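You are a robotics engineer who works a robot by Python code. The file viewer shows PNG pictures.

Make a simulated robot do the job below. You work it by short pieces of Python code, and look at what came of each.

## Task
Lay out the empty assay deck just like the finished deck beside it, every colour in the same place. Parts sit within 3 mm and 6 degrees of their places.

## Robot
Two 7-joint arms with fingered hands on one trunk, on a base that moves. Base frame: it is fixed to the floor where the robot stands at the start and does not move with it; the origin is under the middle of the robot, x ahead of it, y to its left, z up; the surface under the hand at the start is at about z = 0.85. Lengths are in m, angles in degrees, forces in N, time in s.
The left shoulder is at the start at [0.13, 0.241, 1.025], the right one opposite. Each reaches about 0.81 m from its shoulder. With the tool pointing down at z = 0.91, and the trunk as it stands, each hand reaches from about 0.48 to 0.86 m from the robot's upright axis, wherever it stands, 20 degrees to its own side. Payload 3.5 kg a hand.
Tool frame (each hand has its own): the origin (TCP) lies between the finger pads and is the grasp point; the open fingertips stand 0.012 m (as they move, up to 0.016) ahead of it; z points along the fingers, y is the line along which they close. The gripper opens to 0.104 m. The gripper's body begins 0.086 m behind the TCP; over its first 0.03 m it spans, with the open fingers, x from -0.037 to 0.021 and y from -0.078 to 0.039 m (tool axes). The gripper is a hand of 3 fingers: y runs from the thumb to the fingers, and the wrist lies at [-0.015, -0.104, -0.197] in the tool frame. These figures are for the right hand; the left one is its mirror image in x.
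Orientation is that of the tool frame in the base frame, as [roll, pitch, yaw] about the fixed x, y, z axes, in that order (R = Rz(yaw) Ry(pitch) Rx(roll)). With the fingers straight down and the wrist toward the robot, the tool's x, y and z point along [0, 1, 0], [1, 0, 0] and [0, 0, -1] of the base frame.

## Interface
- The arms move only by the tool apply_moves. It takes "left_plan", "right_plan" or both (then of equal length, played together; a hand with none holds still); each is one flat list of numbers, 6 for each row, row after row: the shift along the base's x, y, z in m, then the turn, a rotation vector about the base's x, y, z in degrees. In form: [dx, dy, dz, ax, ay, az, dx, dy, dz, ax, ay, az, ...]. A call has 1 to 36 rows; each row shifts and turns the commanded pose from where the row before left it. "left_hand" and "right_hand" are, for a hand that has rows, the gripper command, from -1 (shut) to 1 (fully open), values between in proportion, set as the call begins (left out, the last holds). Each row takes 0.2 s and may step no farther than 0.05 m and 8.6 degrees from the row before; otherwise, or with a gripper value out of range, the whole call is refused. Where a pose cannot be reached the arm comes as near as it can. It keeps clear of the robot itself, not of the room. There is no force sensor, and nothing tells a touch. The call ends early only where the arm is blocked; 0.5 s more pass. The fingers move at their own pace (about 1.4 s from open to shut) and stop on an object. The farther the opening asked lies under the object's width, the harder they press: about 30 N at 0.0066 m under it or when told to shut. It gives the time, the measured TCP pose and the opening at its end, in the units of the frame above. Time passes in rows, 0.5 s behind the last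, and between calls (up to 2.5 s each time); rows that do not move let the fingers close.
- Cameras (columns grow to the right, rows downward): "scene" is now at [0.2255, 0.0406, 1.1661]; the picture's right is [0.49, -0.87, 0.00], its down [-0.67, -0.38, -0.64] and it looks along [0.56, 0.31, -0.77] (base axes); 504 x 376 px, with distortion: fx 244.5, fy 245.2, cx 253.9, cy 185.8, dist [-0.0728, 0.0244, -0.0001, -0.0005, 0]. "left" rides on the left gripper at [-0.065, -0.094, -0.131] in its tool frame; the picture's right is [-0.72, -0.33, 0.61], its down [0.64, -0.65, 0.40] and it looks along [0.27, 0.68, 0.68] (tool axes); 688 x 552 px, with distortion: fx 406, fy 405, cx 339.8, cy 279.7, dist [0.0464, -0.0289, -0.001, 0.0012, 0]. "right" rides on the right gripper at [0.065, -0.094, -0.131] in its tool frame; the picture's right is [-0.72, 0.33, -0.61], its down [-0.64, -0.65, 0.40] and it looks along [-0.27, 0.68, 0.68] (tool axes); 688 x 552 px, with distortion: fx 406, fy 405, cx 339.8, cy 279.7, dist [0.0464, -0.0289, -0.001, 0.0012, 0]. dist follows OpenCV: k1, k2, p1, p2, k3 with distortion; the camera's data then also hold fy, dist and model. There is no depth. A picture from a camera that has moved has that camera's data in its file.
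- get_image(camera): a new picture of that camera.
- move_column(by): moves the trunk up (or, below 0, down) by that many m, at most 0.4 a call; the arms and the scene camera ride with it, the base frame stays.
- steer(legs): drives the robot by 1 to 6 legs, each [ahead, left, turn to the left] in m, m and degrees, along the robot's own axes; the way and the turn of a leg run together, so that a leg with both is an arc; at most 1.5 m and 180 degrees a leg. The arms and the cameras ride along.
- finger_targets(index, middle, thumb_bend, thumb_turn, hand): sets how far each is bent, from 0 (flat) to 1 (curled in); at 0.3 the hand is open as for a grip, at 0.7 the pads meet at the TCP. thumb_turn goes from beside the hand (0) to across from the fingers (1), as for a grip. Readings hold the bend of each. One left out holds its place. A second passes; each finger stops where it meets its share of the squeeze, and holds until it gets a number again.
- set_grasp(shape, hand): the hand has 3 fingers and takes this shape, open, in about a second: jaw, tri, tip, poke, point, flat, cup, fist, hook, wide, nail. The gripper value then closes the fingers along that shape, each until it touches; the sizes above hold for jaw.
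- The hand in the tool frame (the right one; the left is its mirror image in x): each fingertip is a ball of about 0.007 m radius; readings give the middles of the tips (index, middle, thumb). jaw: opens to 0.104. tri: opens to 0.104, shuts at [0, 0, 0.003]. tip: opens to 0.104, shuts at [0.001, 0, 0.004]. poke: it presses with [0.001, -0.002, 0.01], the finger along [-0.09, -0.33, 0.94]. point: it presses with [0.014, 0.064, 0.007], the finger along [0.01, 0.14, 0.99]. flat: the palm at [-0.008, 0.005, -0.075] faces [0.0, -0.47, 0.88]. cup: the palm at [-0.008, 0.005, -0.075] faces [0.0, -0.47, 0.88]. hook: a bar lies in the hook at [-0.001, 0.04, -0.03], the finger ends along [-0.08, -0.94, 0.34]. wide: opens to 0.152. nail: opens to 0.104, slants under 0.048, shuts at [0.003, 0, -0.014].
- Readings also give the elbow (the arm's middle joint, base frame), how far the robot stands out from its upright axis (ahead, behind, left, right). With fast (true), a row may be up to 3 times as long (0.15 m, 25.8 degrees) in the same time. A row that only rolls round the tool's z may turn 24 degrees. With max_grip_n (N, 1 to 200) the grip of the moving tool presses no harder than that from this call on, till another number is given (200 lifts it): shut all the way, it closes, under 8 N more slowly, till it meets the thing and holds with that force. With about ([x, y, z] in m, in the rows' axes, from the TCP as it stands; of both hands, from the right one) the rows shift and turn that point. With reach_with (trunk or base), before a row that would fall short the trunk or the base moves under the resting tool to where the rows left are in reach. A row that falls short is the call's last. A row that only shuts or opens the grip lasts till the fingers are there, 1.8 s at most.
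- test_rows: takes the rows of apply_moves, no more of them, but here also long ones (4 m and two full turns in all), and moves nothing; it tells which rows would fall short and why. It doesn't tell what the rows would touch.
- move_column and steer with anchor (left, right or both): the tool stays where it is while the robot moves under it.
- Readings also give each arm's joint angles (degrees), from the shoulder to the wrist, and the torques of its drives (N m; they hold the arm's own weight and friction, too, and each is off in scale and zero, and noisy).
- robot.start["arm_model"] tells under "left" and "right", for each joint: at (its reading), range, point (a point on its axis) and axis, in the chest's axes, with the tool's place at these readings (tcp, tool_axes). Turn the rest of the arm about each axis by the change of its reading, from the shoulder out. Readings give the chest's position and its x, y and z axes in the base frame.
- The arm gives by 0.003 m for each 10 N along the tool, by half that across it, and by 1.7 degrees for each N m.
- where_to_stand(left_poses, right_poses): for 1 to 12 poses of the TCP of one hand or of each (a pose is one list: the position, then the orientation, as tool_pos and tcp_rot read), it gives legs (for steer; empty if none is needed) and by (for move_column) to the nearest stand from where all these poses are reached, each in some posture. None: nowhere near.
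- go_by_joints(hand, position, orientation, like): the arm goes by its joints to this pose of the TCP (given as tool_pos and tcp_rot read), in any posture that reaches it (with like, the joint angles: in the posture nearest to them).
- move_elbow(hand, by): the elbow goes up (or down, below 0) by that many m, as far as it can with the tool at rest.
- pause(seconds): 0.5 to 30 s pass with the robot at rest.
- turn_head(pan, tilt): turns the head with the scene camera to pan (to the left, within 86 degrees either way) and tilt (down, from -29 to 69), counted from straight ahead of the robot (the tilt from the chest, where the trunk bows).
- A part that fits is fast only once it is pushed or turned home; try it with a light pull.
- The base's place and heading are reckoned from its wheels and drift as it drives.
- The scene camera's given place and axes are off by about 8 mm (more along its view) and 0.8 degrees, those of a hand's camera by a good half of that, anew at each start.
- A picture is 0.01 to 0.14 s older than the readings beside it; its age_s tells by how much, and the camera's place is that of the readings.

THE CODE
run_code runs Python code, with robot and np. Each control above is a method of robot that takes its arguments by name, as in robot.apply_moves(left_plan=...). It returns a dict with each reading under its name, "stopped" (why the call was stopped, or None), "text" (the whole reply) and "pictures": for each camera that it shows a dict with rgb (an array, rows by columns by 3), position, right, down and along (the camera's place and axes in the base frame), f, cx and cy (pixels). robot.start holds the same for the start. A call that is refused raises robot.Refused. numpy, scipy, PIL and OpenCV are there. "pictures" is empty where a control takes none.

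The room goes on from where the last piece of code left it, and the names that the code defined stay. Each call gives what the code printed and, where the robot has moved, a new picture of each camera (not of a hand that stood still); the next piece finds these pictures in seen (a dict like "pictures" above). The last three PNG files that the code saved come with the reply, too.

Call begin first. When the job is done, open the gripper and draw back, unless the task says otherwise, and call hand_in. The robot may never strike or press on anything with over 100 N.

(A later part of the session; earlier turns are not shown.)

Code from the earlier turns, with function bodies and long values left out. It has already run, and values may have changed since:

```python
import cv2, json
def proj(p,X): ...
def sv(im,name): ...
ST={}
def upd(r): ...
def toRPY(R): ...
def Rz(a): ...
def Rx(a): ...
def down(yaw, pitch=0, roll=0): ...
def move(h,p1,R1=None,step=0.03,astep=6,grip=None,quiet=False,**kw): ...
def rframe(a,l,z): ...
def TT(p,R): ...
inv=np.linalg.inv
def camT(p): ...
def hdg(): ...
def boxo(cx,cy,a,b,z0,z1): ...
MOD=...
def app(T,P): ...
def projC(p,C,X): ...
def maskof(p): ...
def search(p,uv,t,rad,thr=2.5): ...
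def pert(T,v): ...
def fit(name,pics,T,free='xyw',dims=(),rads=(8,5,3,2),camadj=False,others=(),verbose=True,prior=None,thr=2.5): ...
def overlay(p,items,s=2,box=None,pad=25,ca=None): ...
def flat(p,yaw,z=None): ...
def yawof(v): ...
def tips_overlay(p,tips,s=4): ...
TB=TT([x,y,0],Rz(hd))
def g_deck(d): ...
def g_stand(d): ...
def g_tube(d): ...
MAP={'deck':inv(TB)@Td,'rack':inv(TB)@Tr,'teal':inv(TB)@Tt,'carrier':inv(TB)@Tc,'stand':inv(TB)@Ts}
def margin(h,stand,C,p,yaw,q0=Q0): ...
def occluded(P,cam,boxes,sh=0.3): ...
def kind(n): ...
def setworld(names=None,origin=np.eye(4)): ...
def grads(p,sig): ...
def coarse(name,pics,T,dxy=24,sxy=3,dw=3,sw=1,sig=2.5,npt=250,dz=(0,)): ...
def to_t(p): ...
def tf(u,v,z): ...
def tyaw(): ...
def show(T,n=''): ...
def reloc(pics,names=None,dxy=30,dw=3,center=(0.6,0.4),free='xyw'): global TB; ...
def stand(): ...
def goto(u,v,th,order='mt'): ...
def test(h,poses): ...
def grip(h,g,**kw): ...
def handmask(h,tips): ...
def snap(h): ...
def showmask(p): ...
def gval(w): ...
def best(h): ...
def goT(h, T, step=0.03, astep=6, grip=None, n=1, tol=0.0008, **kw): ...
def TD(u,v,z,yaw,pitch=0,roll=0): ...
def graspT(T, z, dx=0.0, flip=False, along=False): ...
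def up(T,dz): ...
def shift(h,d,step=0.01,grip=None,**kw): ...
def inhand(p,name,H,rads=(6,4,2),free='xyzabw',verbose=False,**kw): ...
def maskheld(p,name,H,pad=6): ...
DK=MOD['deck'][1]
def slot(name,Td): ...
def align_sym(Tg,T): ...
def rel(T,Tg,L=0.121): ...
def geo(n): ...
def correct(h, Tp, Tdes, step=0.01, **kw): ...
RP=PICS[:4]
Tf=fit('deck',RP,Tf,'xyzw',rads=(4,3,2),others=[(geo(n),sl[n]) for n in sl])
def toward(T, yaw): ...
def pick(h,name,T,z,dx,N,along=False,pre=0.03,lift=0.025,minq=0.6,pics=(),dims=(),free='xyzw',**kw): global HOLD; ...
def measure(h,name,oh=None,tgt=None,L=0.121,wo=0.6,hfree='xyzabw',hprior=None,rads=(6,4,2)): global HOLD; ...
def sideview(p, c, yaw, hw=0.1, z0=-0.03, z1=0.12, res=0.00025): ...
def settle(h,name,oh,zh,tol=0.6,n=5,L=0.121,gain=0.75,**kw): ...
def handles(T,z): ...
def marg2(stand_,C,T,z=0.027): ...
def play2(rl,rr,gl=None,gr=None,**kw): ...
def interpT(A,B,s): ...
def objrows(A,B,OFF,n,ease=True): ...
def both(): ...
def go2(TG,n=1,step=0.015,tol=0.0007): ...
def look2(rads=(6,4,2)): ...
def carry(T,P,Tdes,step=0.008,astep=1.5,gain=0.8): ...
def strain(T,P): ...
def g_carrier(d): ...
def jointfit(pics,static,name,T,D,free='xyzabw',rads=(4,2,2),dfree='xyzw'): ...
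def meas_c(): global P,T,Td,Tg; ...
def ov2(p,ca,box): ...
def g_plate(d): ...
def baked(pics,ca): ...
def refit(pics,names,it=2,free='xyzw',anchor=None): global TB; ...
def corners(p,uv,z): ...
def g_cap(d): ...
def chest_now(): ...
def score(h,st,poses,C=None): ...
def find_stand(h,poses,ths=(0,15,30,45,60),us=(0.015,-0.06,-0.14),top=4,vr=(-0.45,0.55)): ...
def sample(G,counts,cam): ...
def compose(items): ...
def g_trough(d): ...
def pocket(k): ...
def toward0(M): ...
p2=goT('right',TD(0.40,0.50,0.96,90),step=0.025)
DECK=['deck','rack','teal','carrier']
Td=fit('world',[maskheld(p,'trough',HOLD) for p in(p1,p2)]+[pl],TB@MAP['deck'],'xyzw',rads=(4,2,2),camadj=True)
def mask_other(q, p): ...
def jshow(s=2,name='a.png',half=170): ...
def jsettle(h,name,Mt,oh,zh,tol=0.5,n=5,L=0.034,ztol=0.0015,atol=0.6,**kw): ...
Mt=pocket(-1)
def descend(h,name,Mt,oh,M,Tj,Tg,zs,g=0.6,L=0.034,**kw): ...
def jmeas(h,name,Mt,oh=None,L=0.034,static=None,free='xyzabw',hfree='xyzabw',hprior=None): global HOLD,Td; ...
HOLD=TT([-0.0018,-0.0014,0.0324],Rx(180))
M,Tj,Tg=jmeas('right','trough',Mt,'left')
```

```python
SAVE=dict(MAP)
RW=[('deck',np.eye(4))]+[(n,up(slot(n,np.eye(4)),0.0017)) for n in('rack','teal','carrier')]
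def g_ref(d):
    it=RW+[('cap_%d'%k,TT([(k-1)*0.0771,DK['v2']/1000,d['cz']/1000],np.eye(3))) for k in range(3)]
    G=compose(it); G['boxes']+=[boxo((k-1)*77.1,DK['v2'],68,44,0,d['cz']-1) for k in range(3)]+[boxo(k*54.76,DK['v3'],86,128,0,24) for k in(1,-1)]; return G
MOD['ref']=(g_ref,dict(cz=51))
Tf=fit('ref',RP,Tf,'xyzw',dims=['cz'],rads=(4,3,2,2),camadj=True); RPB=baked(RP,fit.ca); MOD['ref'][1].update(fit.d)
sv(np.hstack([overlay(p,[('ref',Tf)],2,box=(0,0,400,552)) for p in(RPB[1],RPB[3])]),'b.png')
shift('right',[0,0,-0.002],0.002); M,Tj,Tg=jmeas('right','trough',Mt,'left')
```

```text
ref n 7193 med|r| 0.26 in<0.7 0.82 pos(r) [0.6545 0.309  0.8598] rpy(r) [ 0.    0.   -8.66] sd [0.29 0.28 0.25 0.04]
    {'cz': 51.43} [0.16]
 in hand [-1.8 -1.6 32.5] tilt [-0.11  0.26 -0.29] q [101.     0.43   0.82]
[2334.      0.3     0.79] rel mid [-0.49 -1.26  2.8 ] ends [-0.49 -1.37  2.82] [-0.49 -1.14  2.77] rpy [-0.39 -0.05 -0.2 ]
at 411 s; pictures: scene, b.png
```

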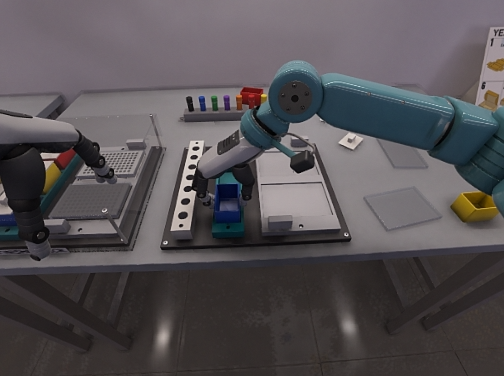

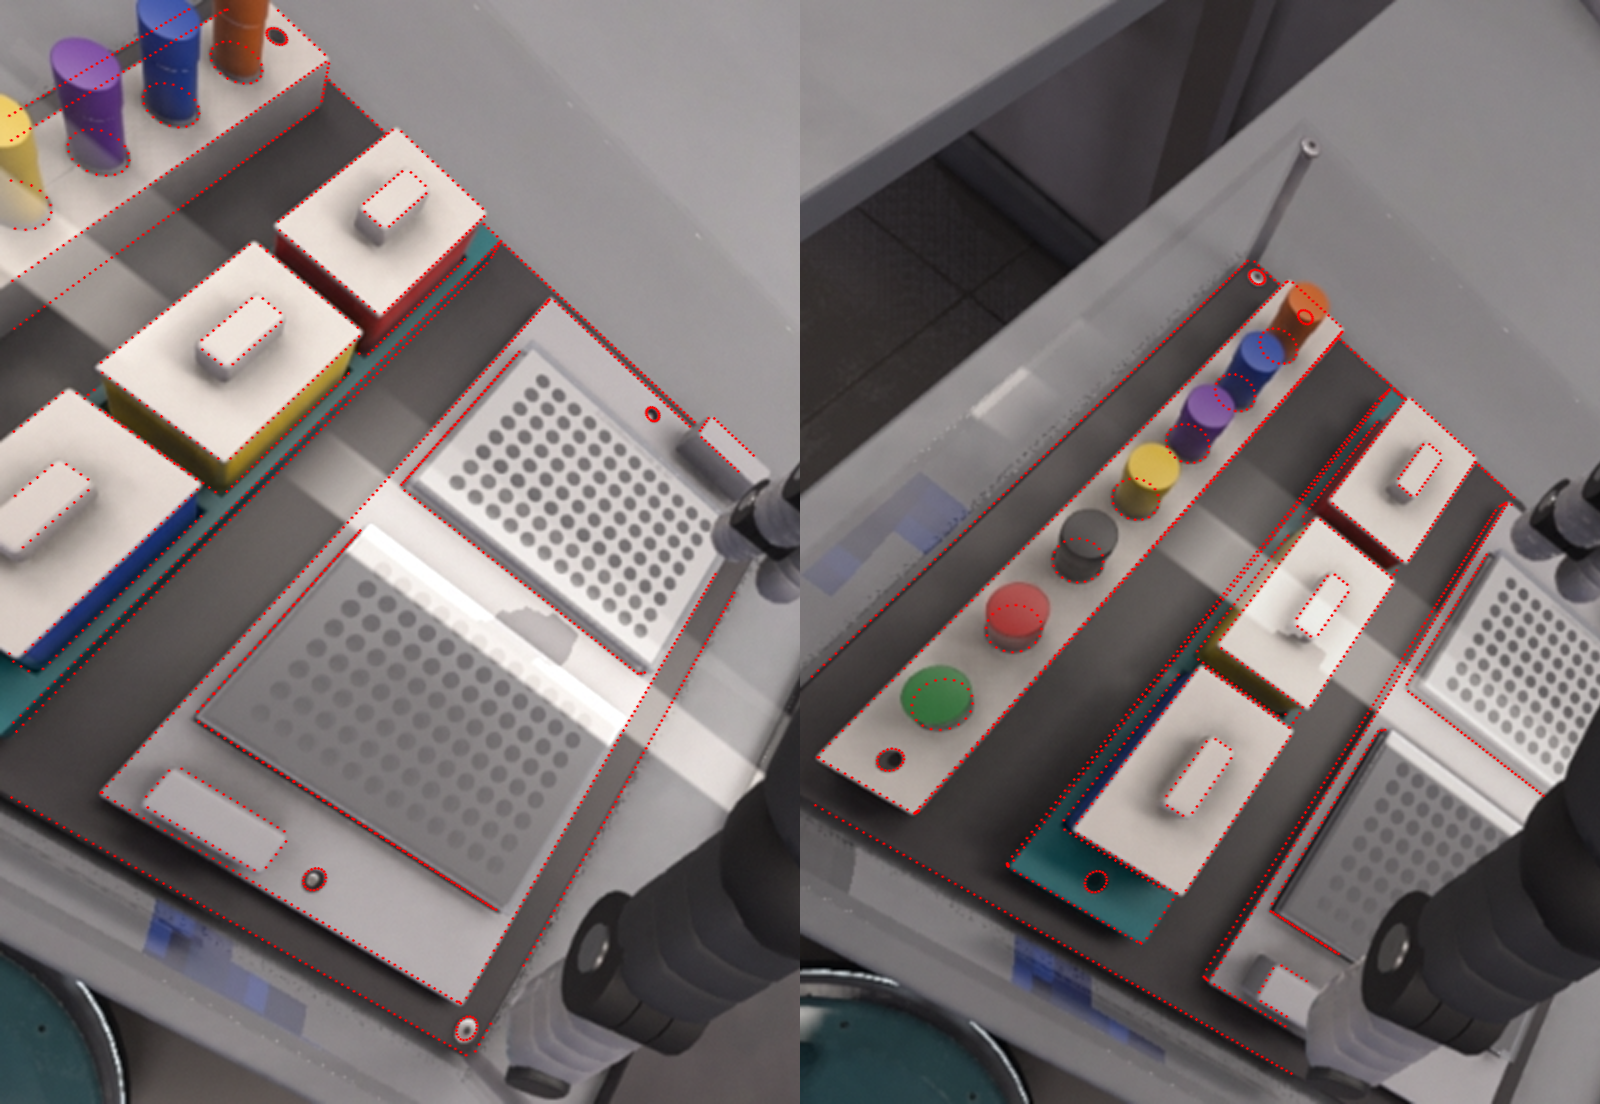

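```python
ZP=0.0068
def release(h,name,key,Mt,w,oh='left',lift=0.06,L=0.034,free='xyzabw',back=0.001):
    global Td
    if back: shift(h,[0,0,back])
    grip(h,gval(w)); shift(h,[0,0,lift],0.012)
    p=snap(h); pics=[p]+([mask_other(snap(oh),p)] if oh else [])
    Tj,Td=jointfit(pics,DECK,name,jmeas.Tj,Td,free=free,rads=(4,2,2)); print('released',np.round(fit.q,2),end=''); M=rel(Tj,align_sym(Td@Mt,Tj),L)
    jmeas.pics=pics; jmeas.Tj=Tj; jshow()
    N=MAP['deck']@inv(Td)@Tj; MAP[key]=TT(N[:3,3],Rz(yawof(N[:3,0]))); DECK.append(key); return M
M=release('right','trough','trough_blue',pocket(-1),0.06)
goT('right',TD(0.42,0.35,0.99,60))
p1=goT('right',TD(0.37,-0.03,1.0,3,0),grip=gval(0.07))
Ty0=TB@TT([0.383,0.012,0.8497],Rz(93))
T=coarse('trough',[p1],Ty0,20,2,6,2,2); T=fit('trough',[p1],T,'xyw',rads=(4,2)); show(T)
sv(overlay(p1,[('trough',T)],1),'b.png')
```

```text
released [2729.      0.29    0.8 ] rel mid [-0.42 -0.76  0.22] ends [-0.42 -0.83  0.28] [-0.42 -0.7   0.16] rpy [ 0.13 -0.1  -0.11]
right at [0.4197 0.351  0.9891] err [-0.5  0.9 -0.9] [-0.24 -0.11 -0.1 ] q [108  61 -74 113  97 -70   3] w 0.0601
right at [ 0.3698 -0.0293  1.0003] err [-0.3  0.7  0.3] [ 0.07 -0.09 -0.13] q [107 108 -69 105  93 -76   4] w 0.0705
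trough n 325 med|r| 0.15 in<0.7 0.94 pos(r) [ 0.4237 -0.5206  0.8497] rpy(r) [ 0.    0.   84.77] sd [0.07 0.09 0.22]
 table [0.3835 0.0203 0.8497] [ 0.    0.   93.37]
at 419 s; pictures: scene, right, a.png, b.png
```

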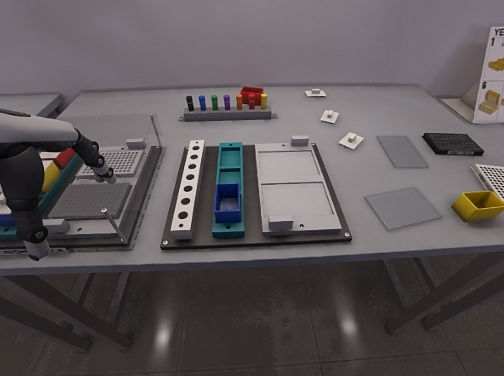

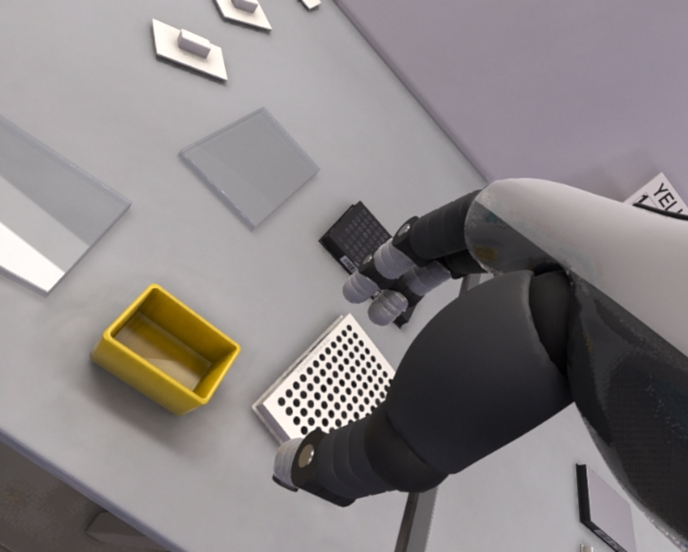

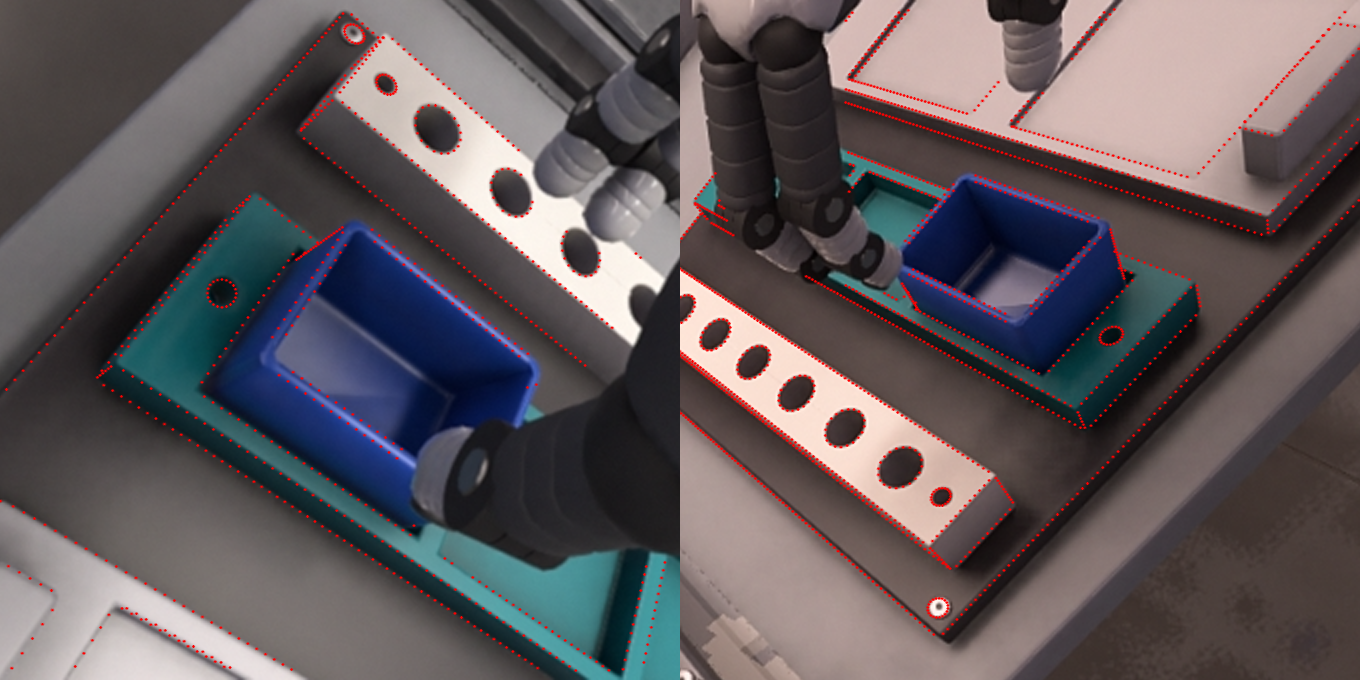

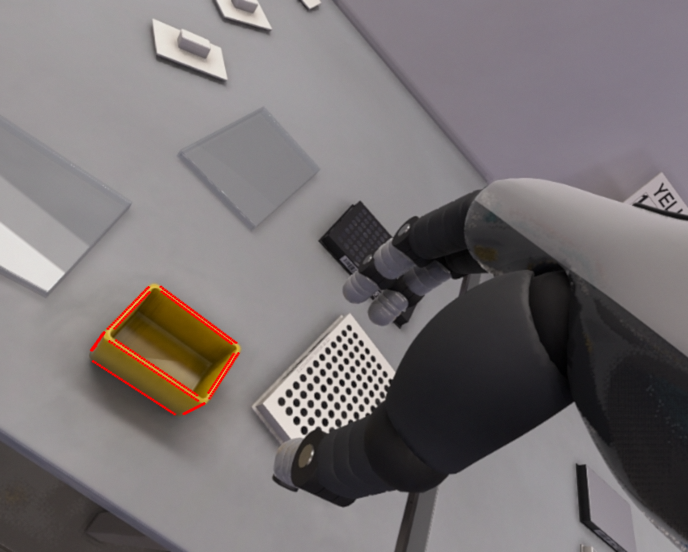

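```python
T=toward(T,93)
p=pick('right','trough',T,0.882,0.002,10,pics=[p1],pre=0.035,lift=0.03)
if p is not None:
    goT('right',TD(0.385,0.03,0.98,5),step=0.02)
    goT('right',TD(0.46,0.36,0.99,65),step=0.025)
    Mt=pocket(0)
    p2=goT('right',up(align_sym(Td@Mt,TD(0,0,0,90)@HOLD),0.06)@inv(HOLD),step=0.02)
    M,Tj,Tg=jsettle('right','trough',Mt,'left',0.035,n=2,tol=1.2,ztol=0.003)
    M,Tj,Tg=jsettle('right','trough',Mt,'left',0.013,tol=0.6)
    jshow()
```

```text
right at [0.3829 0.0225 0.9166] err [-0.5  0.  -0.4] [-0.09 -0.    0.06] q [103 109 -82 117  84 -60  15] w 0.0705
trough n 574 med|r| 0.14 in<0.7 0.97 pos(r) [ 0.424  -0.5202  0.85  ] rpy(r) [ 0.    0.   84.78] sd [0.4  0.38 0.46 0.17]
right at [0.3843 0.0222 0.89  ] err [ 0.9 -0.4 -0. ] [-0.03 -0.05  0.04] q [101 109 -86 117  82 -55  16] w 0.0705
right at [0.3844 0.0223 0.8815] err [ 0.9 -0.3 -0.5] [ 0.48 -0.05  0.07] q [101 109 -87 117  82 -53  16] w 0.0705
trough n 168 med|r| 0.15 in<0.7 0.99 pos(r) [ 0.4239 -0.5206  0.85  ] rpy(r) [ 0.   0.  85.1] sd [0.11 0.07 0.32]
in tool [-2.1 -0.9 31.4]
0.0385 [[0.006, 0.0232, 0.0037], [-0.0102, 0.023, 0.0033], [0.0003, -0.032, 0.003]]
 in hand [-2.  -3.5 31.4] tilt [ 0.16 -0.45  0.86] q [149.     0.25   0.81]
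 in hand [-0.9 -3.8 31.4] tilt [0.75 1.29 1.47] q [144.     0.12   0.99]
right at [0.3853 0.0288 0.9792] err [ 0.5 -1.1 -0.8] [ 0.01  0.07 -0.33] q [107 105 -72 114  89 -73  14] w 0.0377
right at [0.4615 0.3621 0.9924] err [1.1 2.4 2.4] [-0.25 -0.27  0.01] q [108  54 -74 100 101 -71  -8] w 0.0372
right at [0.4721 0.5189 0.956 ] err [-1.7 -1.7 -2.5] [-0.2   0.39 -0.03] q [104  25 -76  76 106 -71 -33] w 0.0373
 in hand [-1.1 -3.8 31.5] tilt [0.63 0.45 1.57] q [147.     0.3    0.69]
[2958.      0.29    0.83] rel mid [ 1.32  2.54 57.19] ends [ 1.31  2.24 56.39] [ 1.33  2.83 57.99] rpy [-0.25  1.35 -0.49]
 in hand [-1.4 -3.9 31.5] tilt [0.75 0.05 1.57] q [148.     0.27   0.88]
[2907.      0.3     0.81] rel mid [-0.56  0.61 35.18] ends [-0.56  0.62 34.96] [-0.56  0.6  35.39] rpy [-0.14  0.36  0.01]
 in hand [-1.5 -4.  31.4] tilt [ 0.79 -0.15  1.6 ] q [148.     0.23   0.93]
[2903.      0.3     0.81] rel mid [-0.57  0.61 35.17] ends [-0.57  0.62 34.96] [-0.57  0.61 35.38] rpy [-0.15  0.35  0.01]
 in hand [-1.6 -4.  31.4] tilt [ 0.79 -0.29  1.71] q [147.     0.27   0.93]
[2812.      0.29    0.82] rel mid [ 0.04  0.3  14.28] ends [ 0.04  0.29 14.25] [ 0.04  0.32 14.31] rpy [ 0.36  0.05 -0.02]
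at 435 s; pictures: scene, right, a.png
```

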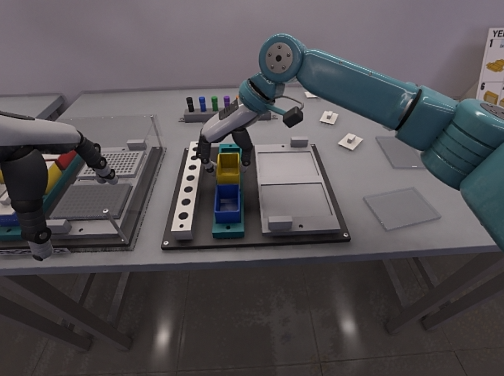

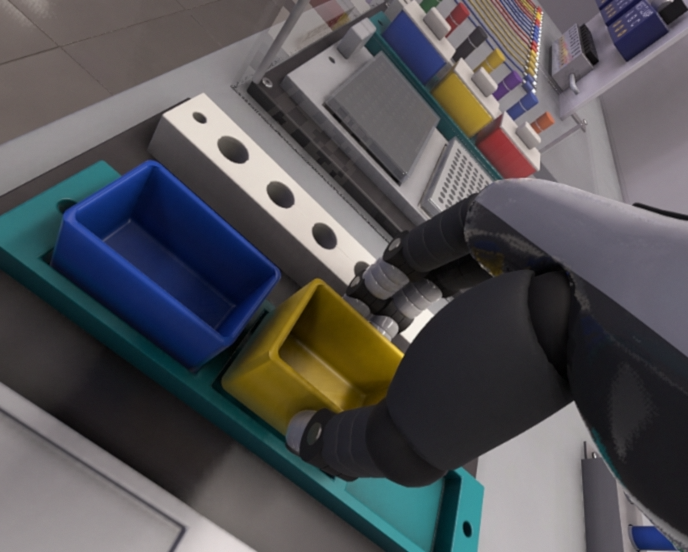

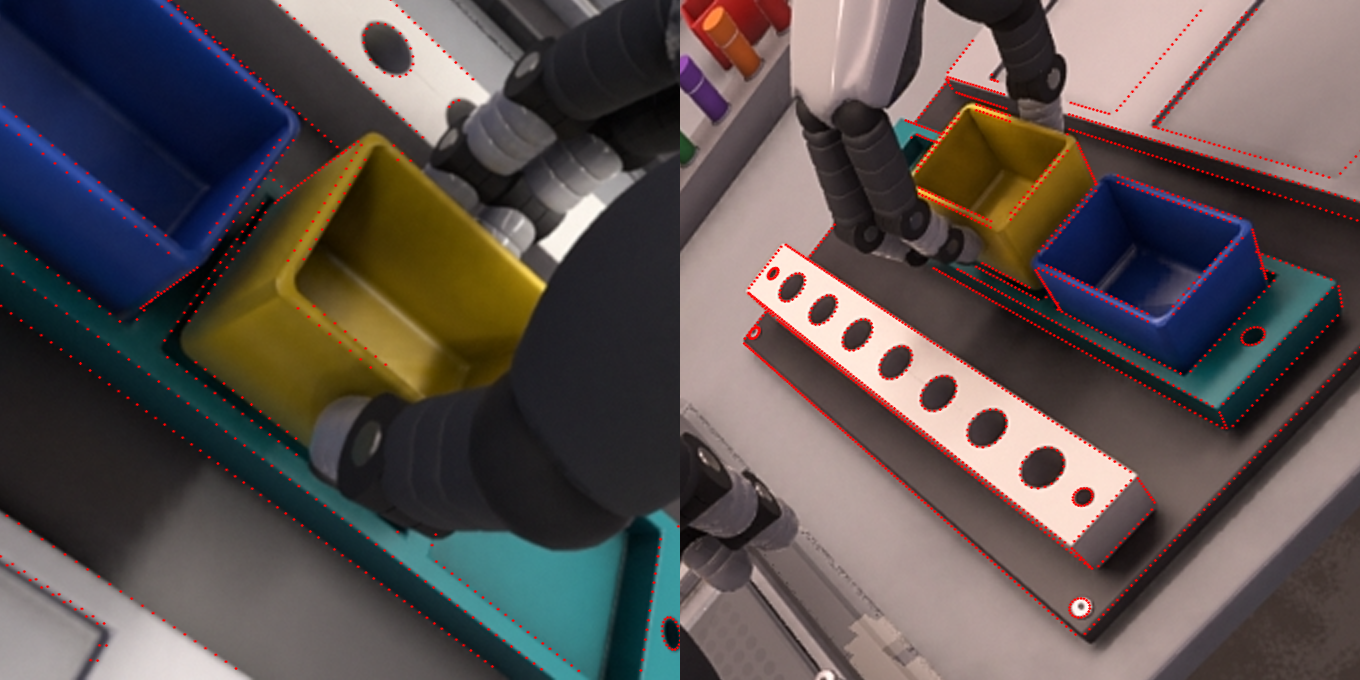

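```python
M,Tj,Tg,ok=descend('right','trough',Mt,'left',M,Tj,Tg,[0.007,0.002,-0.0005])
jshow()
if M[2,3]<0.0013: M=release('right','trough','trough_yellow',Mt,0.06,back=0)
```

```text
in hand [-1.7 -4.2 31.4] tilt [ 0.71 -0.26  1.53] q [104.     0.24   0.84]
[2725.      0.31    0.8 ] rel mid [-0.29 -0.25  5.6 ] ends [-0.29  0.22  5.51] [-0.28 -0.73  5.69] rpy [-0.12  0.15  0.81]
 in hand [-1.6 -4.1 31.4] tilt [ 0.7  -0.33  1.56] q [100.     0.36   0.87]
[2728.      0.28    0.8 ] rel mid [-0.21  0.63  3.42] ends [-0.21  0.68  3.27] [-0.21  0.59  3.57] rpy [0.13 0.25 0.08]
 in hand [-1.6 -4.1 31.3] tilt [ 0.62 -0.28  1.67] q [98.    0.36  0.88]
[2686.      0.28    0.81] rel mid [ 0.02 -0.77  0.27] ends [ 0.02 -0.83  0.13] [ 0.03 -0.72  0.41] rpy [-0.4   0.24 -0.09]
released [3229.      0.23    0.86] rel mid [-0.17 -0.16  0.1 ] ends [-0.17 -0.31 -0.  ] [-0.17 -0.01  0.2 ] rpy [ 0.42  0.18 -0.25]
at 440 s; pictures: scene, right, a.png
```

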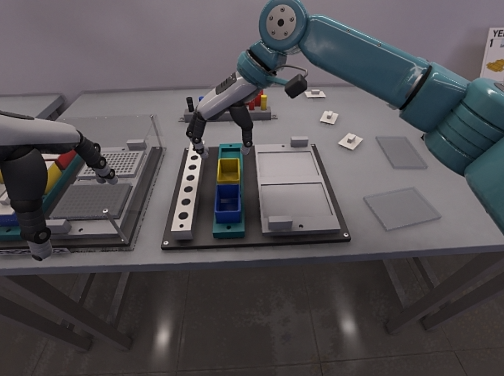

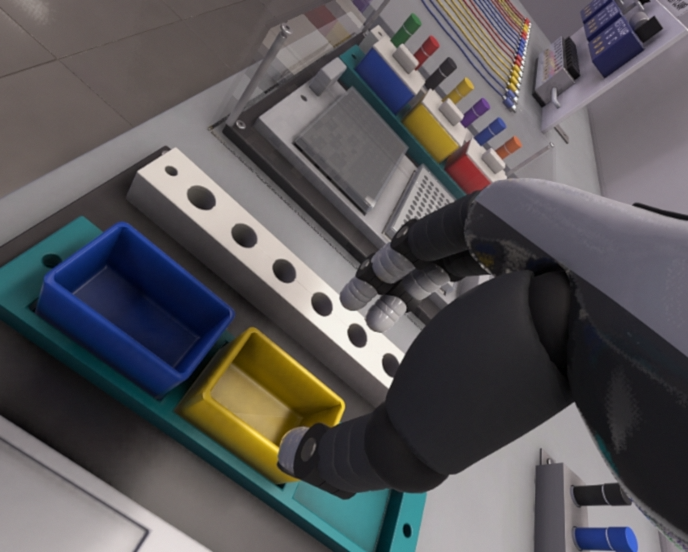

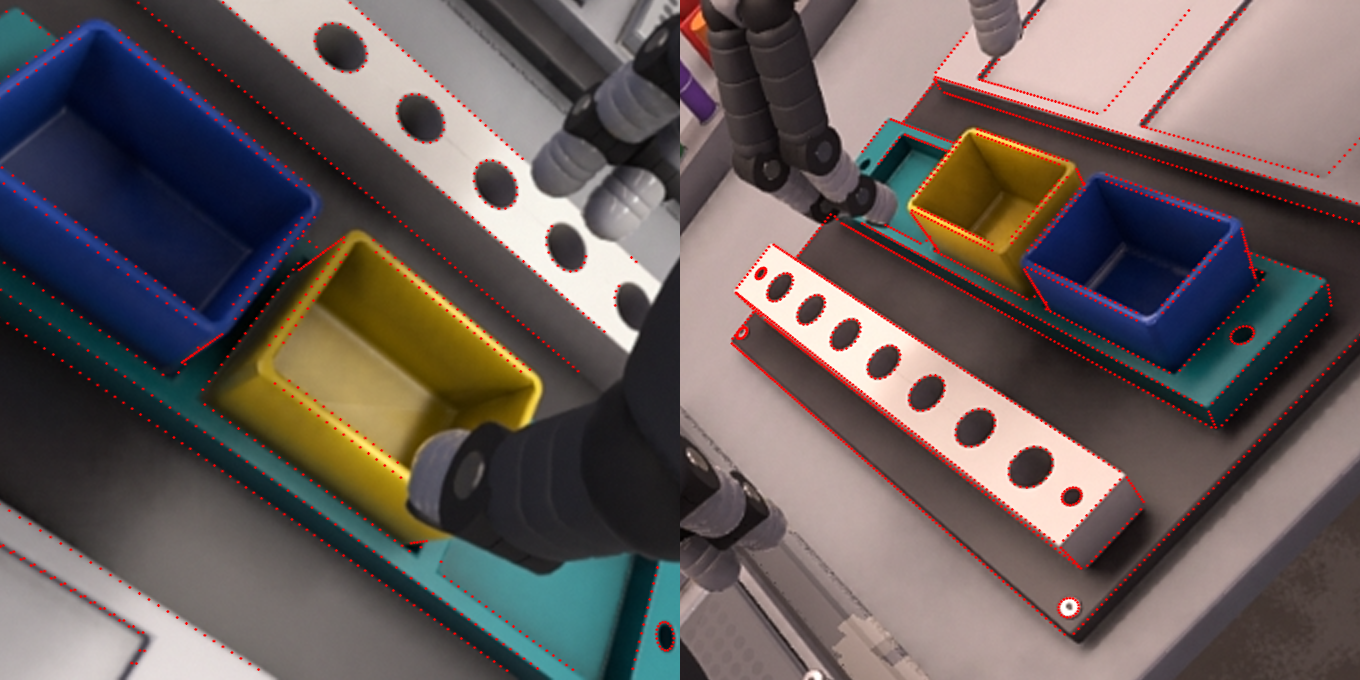

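```python
goT('left',TT(rframe(0.45,0.3,1.10),down(hdg()-20)))
goT('right',TT(rframe(0.5,-0.36,1.06),down(hdg()+10)))
goto(0.005,0.66,43,'tm')
upd(robot.turn_head(pan=-50,tilt=42))
pr=snap('right'); reloc([pr],dxy=30,dw=3); print(stand())
sv(overlay(pr,[('world',TB)],1),'b.png')
```

```text
left at [0.2867 0.8344 1.1015] err [ 0.2 -1.2  1.5] [-0.16 -0.12  0.12] q [146  74 -91 118 103 -86  28] w 0.0981
right at [0.4345 0.1904 1.0618] err [-0.5 -0.2  1.8] [ 0.29 -0.07 -0.06] q [120  77 -71 112  90 -86  26] w 0.0597
stand [ 0.009  0.665 42.999] out [0.571, 0.24, 0.587, 0.594]
reloc shift [-0.2 -2.1  0. ] -1.0 q [94.    0.41  0.73]
[ 0.00525092  0.65669644 44.00214709]
at 450 s; pictures: scene, right, left, b.png
```

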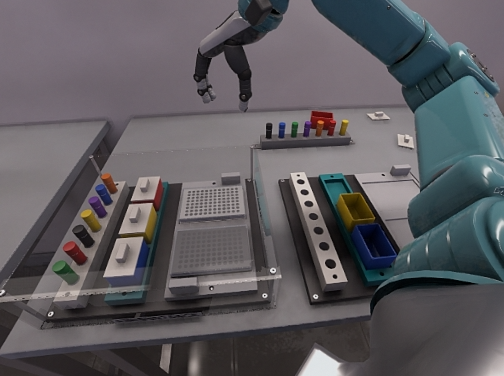

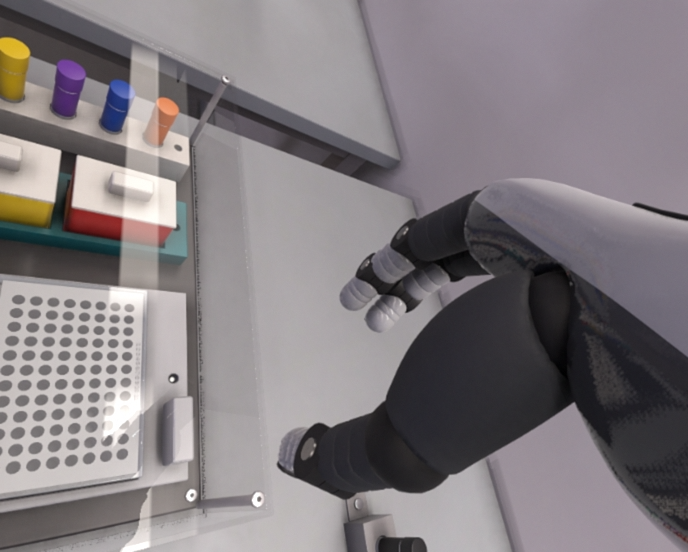

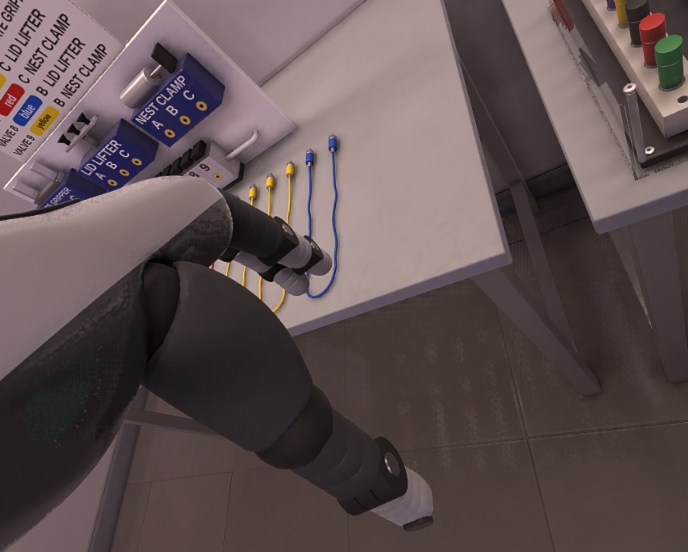

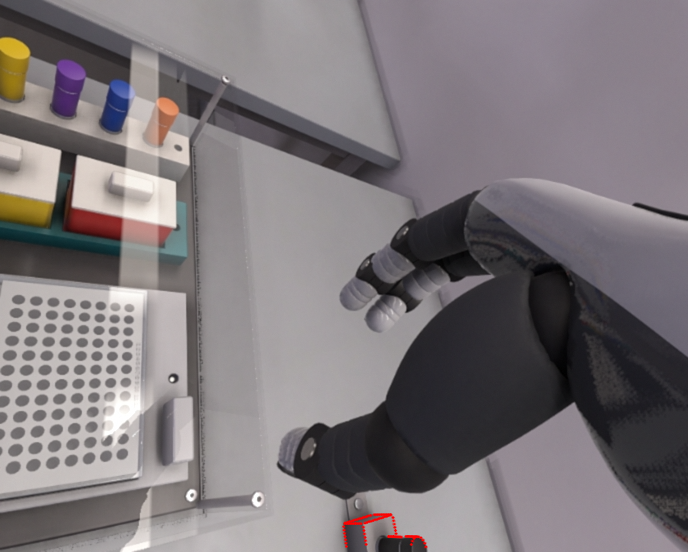

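```python
p1=goT('right',TD(0.70,0.46,1.05,5),grip=gval(0.066)); reloc([p1],dxy=21,dw=2.25); print(stand())
p2=goT('right',TD(0.82,0.42,1.0,-15))
p3=goT('right',TD(0.875,0.44,0.96,-17))
oth=[(geo('stand'),TB@MAP['stand'])]
T=fit('trough',[p1,p2,p3],TB@MAP['trough_red'],'xyzw',rads=(5,3,2),camadj=True,others=oth); show(T)
sv(np.hstack([overlay(p,[('trough',T)],1) for p in(p2,p3)]),'a.png'); print(ST['right_elbow'])
```

```text
right at [0.6999 0.4593 1.052 ] err [-0.  -0.7  2. ] [-0.01 -0.04  0.2 ] q [117 106 -64 102  74 -96  29] w 0.0651
reloc shift [ 2.8 -1.   0. ] 0.55 q [902.     0.25   0.88]
[ 0.00516505  0.6639344  43.4511275 ]
right at [0.8193 0.4203 0.9988] err [-0.7  0.2 -1.2] [ 0.02  0.32 -0.31] q [108  92 -69  73  60 -84  35] w 0.0651
right at [0.8767 0.4403 0.9616] err [1.7 0.6 1.6] [ 0.02 -0.22 -0.03] q [104  81 -70  56  58 -75  34] w 0.0651
trough n 933 med|r| 0.27 in<0.7 0.80 pos(r) [ 0.4909 -0.7566  0.8498] rpy(r) [   0.      0.   -150.71] sd [0.39 0.34 0.45 0.18]
 table [0.8819 0.4523 0.8498] [   0.      0.   -107.26]
[0.403, 0.4539, 1.0854]
at 455 s; pictures: scene, right, a.png
```

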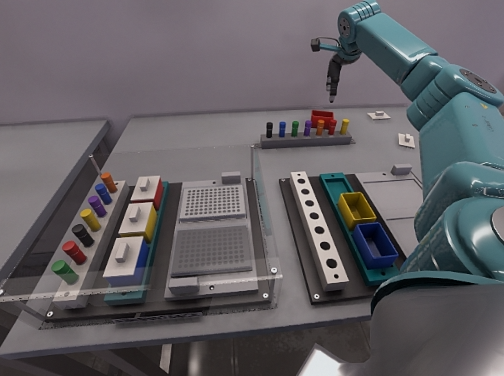

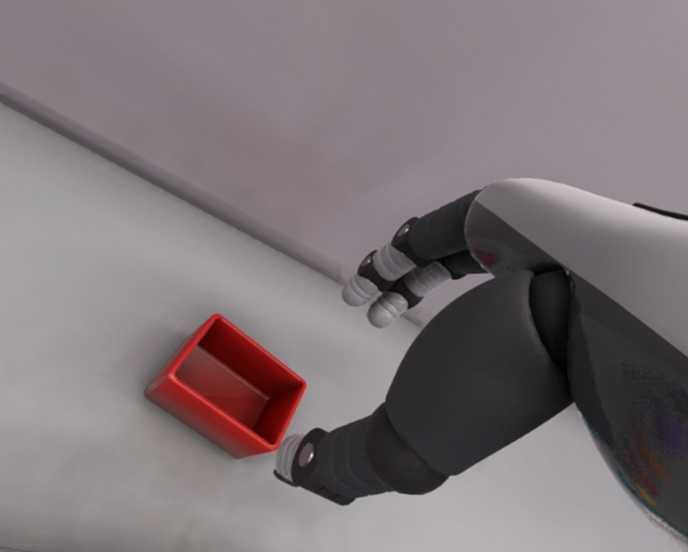

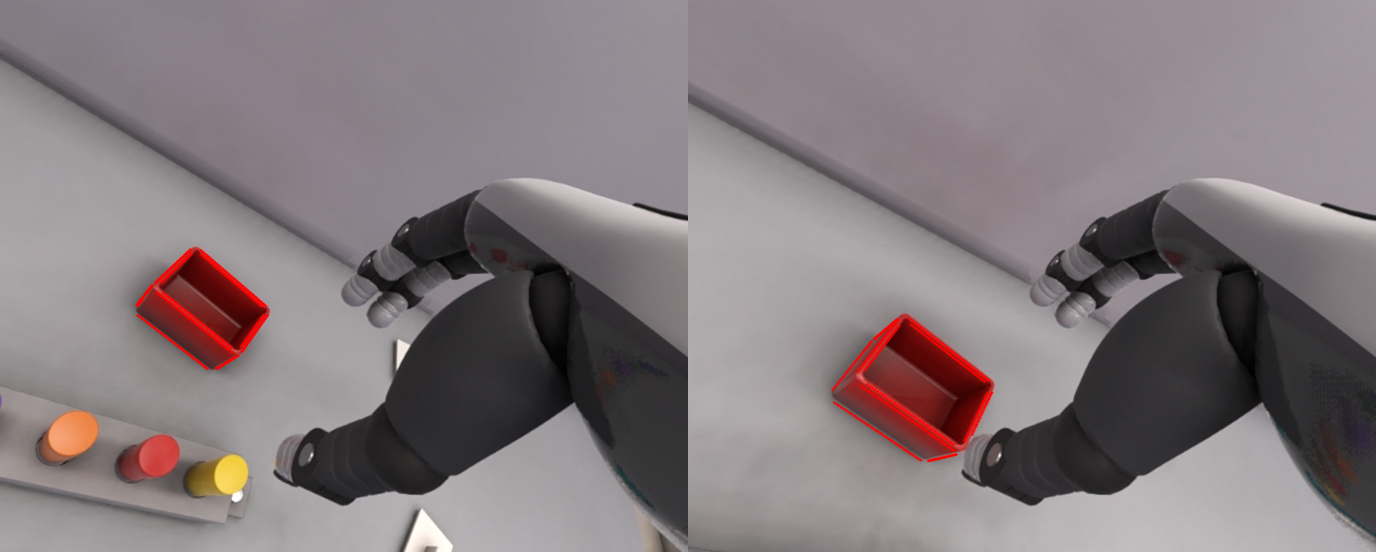

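```python
import inspect
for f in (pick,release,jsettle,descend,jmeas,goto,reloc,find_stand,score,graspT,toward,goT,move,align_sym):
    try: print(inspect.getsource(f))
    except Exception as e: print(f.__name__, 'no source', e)
print(to_t(T) if True else '')
```

```text
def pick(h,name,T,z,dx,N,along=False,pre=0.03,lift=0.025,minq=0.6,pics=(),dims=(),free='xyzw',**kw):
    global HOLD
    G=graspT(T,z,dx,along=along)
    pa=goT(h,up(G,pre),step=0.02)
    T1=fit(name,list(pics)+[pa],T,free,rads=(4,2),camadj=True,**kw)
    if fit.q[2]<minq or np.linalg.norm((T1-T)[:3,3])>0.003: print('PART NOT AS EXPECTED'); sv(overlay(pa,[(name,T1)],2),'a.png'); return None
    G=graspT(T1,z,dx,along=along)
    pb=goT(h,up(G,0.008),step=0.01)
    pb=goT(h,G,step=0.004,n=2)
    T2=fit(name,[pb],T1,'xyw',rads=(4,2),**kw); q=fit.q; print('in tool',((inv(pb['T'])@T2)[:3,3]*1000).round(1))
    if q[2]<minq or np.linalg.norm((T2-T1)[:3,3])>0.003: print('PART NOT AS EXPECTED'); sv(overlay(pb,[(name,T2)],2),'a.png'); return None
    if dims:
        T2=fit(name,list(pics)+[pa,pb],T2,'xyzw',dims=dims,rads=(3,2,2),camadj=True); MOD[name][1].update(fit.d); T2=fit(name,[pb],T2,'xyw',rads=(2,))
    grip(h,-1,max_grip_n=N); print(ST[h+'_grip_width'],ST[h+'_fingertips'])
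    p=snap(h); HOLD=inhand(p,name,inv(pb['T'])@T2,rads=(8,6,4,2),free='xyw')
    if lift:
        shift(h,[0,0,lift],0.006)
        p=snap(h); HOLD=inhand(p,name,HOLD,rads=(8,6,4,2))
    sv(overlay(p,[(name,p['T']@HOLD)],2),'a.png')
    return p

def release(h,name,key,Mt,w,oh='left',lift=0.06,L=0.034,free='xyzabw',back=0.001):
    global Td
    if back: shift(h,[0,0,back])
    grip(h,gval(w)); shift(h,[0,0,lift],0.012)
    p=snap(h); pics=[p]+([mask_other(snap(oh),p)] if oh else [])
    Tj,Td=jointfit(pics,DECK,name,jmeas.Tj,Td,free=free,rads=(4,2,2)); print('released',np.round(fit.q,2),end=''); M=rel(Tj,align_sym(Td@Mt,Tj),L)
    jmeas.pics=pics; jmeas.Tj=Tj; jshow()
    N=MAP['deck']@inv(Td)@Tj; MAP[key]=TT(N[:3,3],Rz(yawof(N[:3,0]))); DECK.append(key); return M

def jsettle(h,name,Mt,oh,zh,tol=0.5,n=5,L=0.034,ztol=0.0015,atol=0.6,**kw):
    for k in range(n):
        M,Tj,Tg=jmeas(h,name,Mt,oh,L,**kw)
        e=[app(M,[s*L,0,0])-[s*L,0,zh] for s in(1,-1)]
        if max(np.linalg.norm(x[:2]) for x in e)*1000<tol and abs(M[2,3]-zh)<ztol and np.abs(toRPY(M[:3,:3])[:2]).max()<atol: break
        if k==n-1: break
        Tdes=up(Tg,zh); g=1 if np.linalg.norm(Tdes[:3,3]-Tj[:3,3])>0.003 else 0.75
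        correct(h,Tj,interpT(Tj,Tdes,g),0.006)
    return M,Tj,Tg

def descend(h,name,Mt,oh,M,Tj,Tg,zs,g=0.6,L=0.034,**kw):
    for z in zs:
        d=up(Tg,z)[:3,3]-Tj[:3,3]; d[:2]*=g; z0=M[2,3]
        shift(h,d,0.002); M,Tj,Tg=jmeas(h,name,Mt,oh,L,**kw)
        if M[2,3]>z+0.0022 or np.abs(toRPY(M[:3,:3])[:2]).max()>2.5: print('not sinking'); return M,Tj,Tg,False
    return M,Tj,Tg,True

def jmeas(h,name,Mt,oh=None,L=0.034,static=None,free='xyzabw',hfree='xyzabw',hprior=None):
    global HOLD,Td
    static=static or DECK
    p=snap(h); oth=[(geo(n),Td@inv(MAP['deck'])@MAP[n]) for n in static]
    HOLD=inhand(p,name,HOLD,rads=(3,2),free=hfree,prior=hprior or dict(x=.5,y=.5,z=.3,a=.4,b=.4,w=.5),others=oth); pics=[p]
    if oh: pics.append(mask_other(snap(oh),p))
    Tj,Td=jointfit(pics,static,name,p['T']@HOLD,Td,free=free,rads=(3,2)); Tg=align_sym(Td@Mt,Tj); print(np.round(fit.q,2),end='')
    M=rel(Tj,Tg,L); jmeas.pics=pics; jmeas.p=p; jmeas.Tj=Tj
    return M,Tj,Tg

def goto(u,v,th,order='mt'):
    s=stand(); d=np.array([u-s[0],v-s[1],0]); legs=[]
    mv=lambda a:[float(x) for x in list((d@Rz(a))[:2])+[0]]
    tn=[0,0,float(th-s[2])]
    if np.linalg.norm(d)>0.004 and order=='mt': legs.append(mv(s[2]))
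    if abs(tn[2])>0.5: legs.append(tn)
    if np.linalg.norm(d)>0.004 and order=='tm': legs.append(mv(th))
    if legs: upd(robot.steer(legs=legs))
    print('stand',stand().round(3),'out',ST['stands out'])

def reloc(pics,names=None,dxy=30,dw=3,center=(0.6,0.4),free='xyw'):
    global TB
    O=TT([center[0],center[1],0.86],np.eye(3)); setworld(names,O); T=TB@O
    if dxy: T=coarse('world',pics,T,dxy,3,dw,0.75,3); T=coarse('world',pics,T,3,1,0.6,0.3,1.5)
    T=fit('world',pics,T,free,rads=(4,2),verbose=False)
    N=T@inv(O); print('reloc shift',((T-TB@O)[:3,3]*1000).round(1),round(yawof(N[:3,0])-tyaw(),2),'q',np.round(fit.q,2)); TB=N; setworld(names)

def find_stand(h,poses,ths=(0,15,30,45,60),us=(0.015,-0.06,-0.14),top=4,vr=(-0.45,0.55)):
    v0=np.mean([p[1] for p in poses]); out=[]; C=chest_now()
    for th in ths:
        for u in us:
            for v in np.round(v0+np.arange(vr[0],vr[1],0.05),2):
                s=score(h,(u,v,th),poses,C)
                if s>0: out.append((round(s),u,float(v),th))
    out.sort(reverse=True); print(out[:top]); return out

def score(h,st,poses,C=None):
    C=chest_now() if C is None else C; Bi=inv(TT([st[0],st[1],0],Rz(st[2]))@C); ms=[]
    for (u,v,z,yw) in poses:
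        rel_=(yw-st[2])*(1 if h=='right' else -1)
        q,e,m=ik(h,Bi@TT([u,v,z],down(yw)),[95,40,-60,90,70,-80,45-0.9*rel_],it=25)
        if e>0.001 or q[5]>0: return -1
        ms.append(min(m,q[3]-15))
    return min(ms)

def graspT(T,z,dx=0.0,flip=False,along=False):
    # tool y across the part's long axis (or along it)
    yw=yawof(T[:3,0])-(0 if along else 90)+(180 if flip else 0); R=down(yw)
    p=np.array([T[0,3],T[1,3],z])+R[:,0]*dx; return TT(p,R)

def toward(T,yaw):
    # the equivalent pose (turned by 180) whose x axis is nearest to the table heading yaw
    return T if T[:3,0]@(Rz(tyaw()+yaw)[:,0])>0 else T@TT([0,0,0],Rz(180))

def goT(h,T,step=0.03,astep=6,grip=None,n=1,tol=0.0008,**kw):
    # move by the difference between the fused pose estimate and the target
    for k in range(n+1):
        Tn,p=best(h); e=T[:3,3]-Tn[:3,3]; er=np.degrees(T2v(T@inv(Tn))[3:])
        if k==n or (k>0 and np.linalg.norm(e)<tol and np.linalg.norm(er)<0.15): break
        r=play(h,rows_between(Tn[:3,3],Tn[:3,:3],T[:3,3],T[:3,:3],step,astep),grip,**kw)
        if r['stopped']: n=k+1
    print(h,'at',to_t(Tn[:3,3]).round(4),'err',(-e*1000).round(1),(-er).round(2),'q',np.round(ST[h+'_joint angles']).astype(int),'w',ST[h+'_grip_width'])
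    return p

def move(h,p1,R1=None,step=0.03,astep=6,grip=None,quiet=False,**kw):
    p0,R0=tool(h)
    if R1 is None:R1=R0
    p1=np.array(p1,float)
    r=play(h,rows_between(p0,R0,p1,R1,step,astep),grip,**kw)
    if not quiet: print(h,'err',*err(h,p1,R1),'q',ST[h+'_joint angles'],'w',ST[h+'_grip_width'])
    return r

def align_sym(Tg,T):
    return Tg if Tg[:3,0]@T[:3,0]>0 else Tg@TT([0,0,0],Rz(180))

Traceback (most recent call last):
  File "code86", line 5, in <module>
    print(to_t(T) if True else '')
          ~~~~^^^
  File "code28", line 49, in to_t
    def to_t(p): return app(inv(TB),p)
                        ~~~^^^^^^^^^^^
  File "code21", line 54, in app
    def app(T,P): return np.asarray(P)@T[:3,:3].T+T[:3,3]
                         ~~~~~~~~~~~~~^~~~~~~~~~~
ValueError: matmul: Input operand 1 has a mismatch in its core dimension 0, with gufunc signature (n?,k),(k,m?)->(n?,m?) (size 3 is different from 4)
at 455 s; pictures: none, as the robot has not moved
```

```python
print(to_t(T[:3,3]))
T=toward(T,73); MAP.pop('trough_red',None)
pp=pick('right','trough',T,0.882,0.002,10,pics=[p2,p3],pre=0.035,lift=0.03)
print(pp is not None)
if pp is not None: print(HOLD.round(4))
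```

```text
[0.88187399 0.45227289 0.84975029]
right at [0.8816 0.4548 0.9166] err [-1.   0.4 -0.4] [-0.01 -0.18  0.16] q [ 98  81 -72  57  60 -69  39] w 0.0651
trough n 893 med|r| 0.22 in<0.7 0.85 pos(r) [ 0.4908 -0.757   0.8497] rpy(r) [ 0.    0.   29.33] sd [0.33 0.32 0.39 0.16]
right at [0.8829 0.4551 0.8905] err [-0.   1.2  0.5] [-0.   -0.18  0.12] q [ 94  81 -74  57  62 -64  41] w 0.0651
right at [0.8829 0.4536 0.8816] err [ 0.3 -0.2 -0.4] [ 0.09 -0.05 -0.38] q [ 92  81 -74  57  62 -63  42] w 0.0651
trough n 164 med|r| 0.19 in<0.7 0.99 pos(r) [ 0.4909 -0.7577  0.8497] rpy(r) [ 0.    0.   29.65] sd [0.12 0.09 0.35]
in tool [-2.1  0.3 31.9]
0.0393 [[0.0061, 0.0262, 0.0038], [-0.0109, 0.0262, 0.0043], [0.0006, -0.0291, 0.0034]]
 in hand [-1.9 -0.2 31.9] tilt [ 0.04 -0.09 -0.44] q [147.     0.23   0.94]
 in hand [-1.2 -1.1 31.4] tilt [ 0.17  0.8  -0.22] q [146.     0.21   0.97]
True
[[ 0.9999 -0.004  -0.014  -0.0012]
 [-0.0039 -1.      0.0029 -0.0011]
 [-0.014  -0.0029 -0.9999  0.0314]
 [ 0.      0.      0.      1.    ]]
at 463 s; pictures: scene, right, a.png
```

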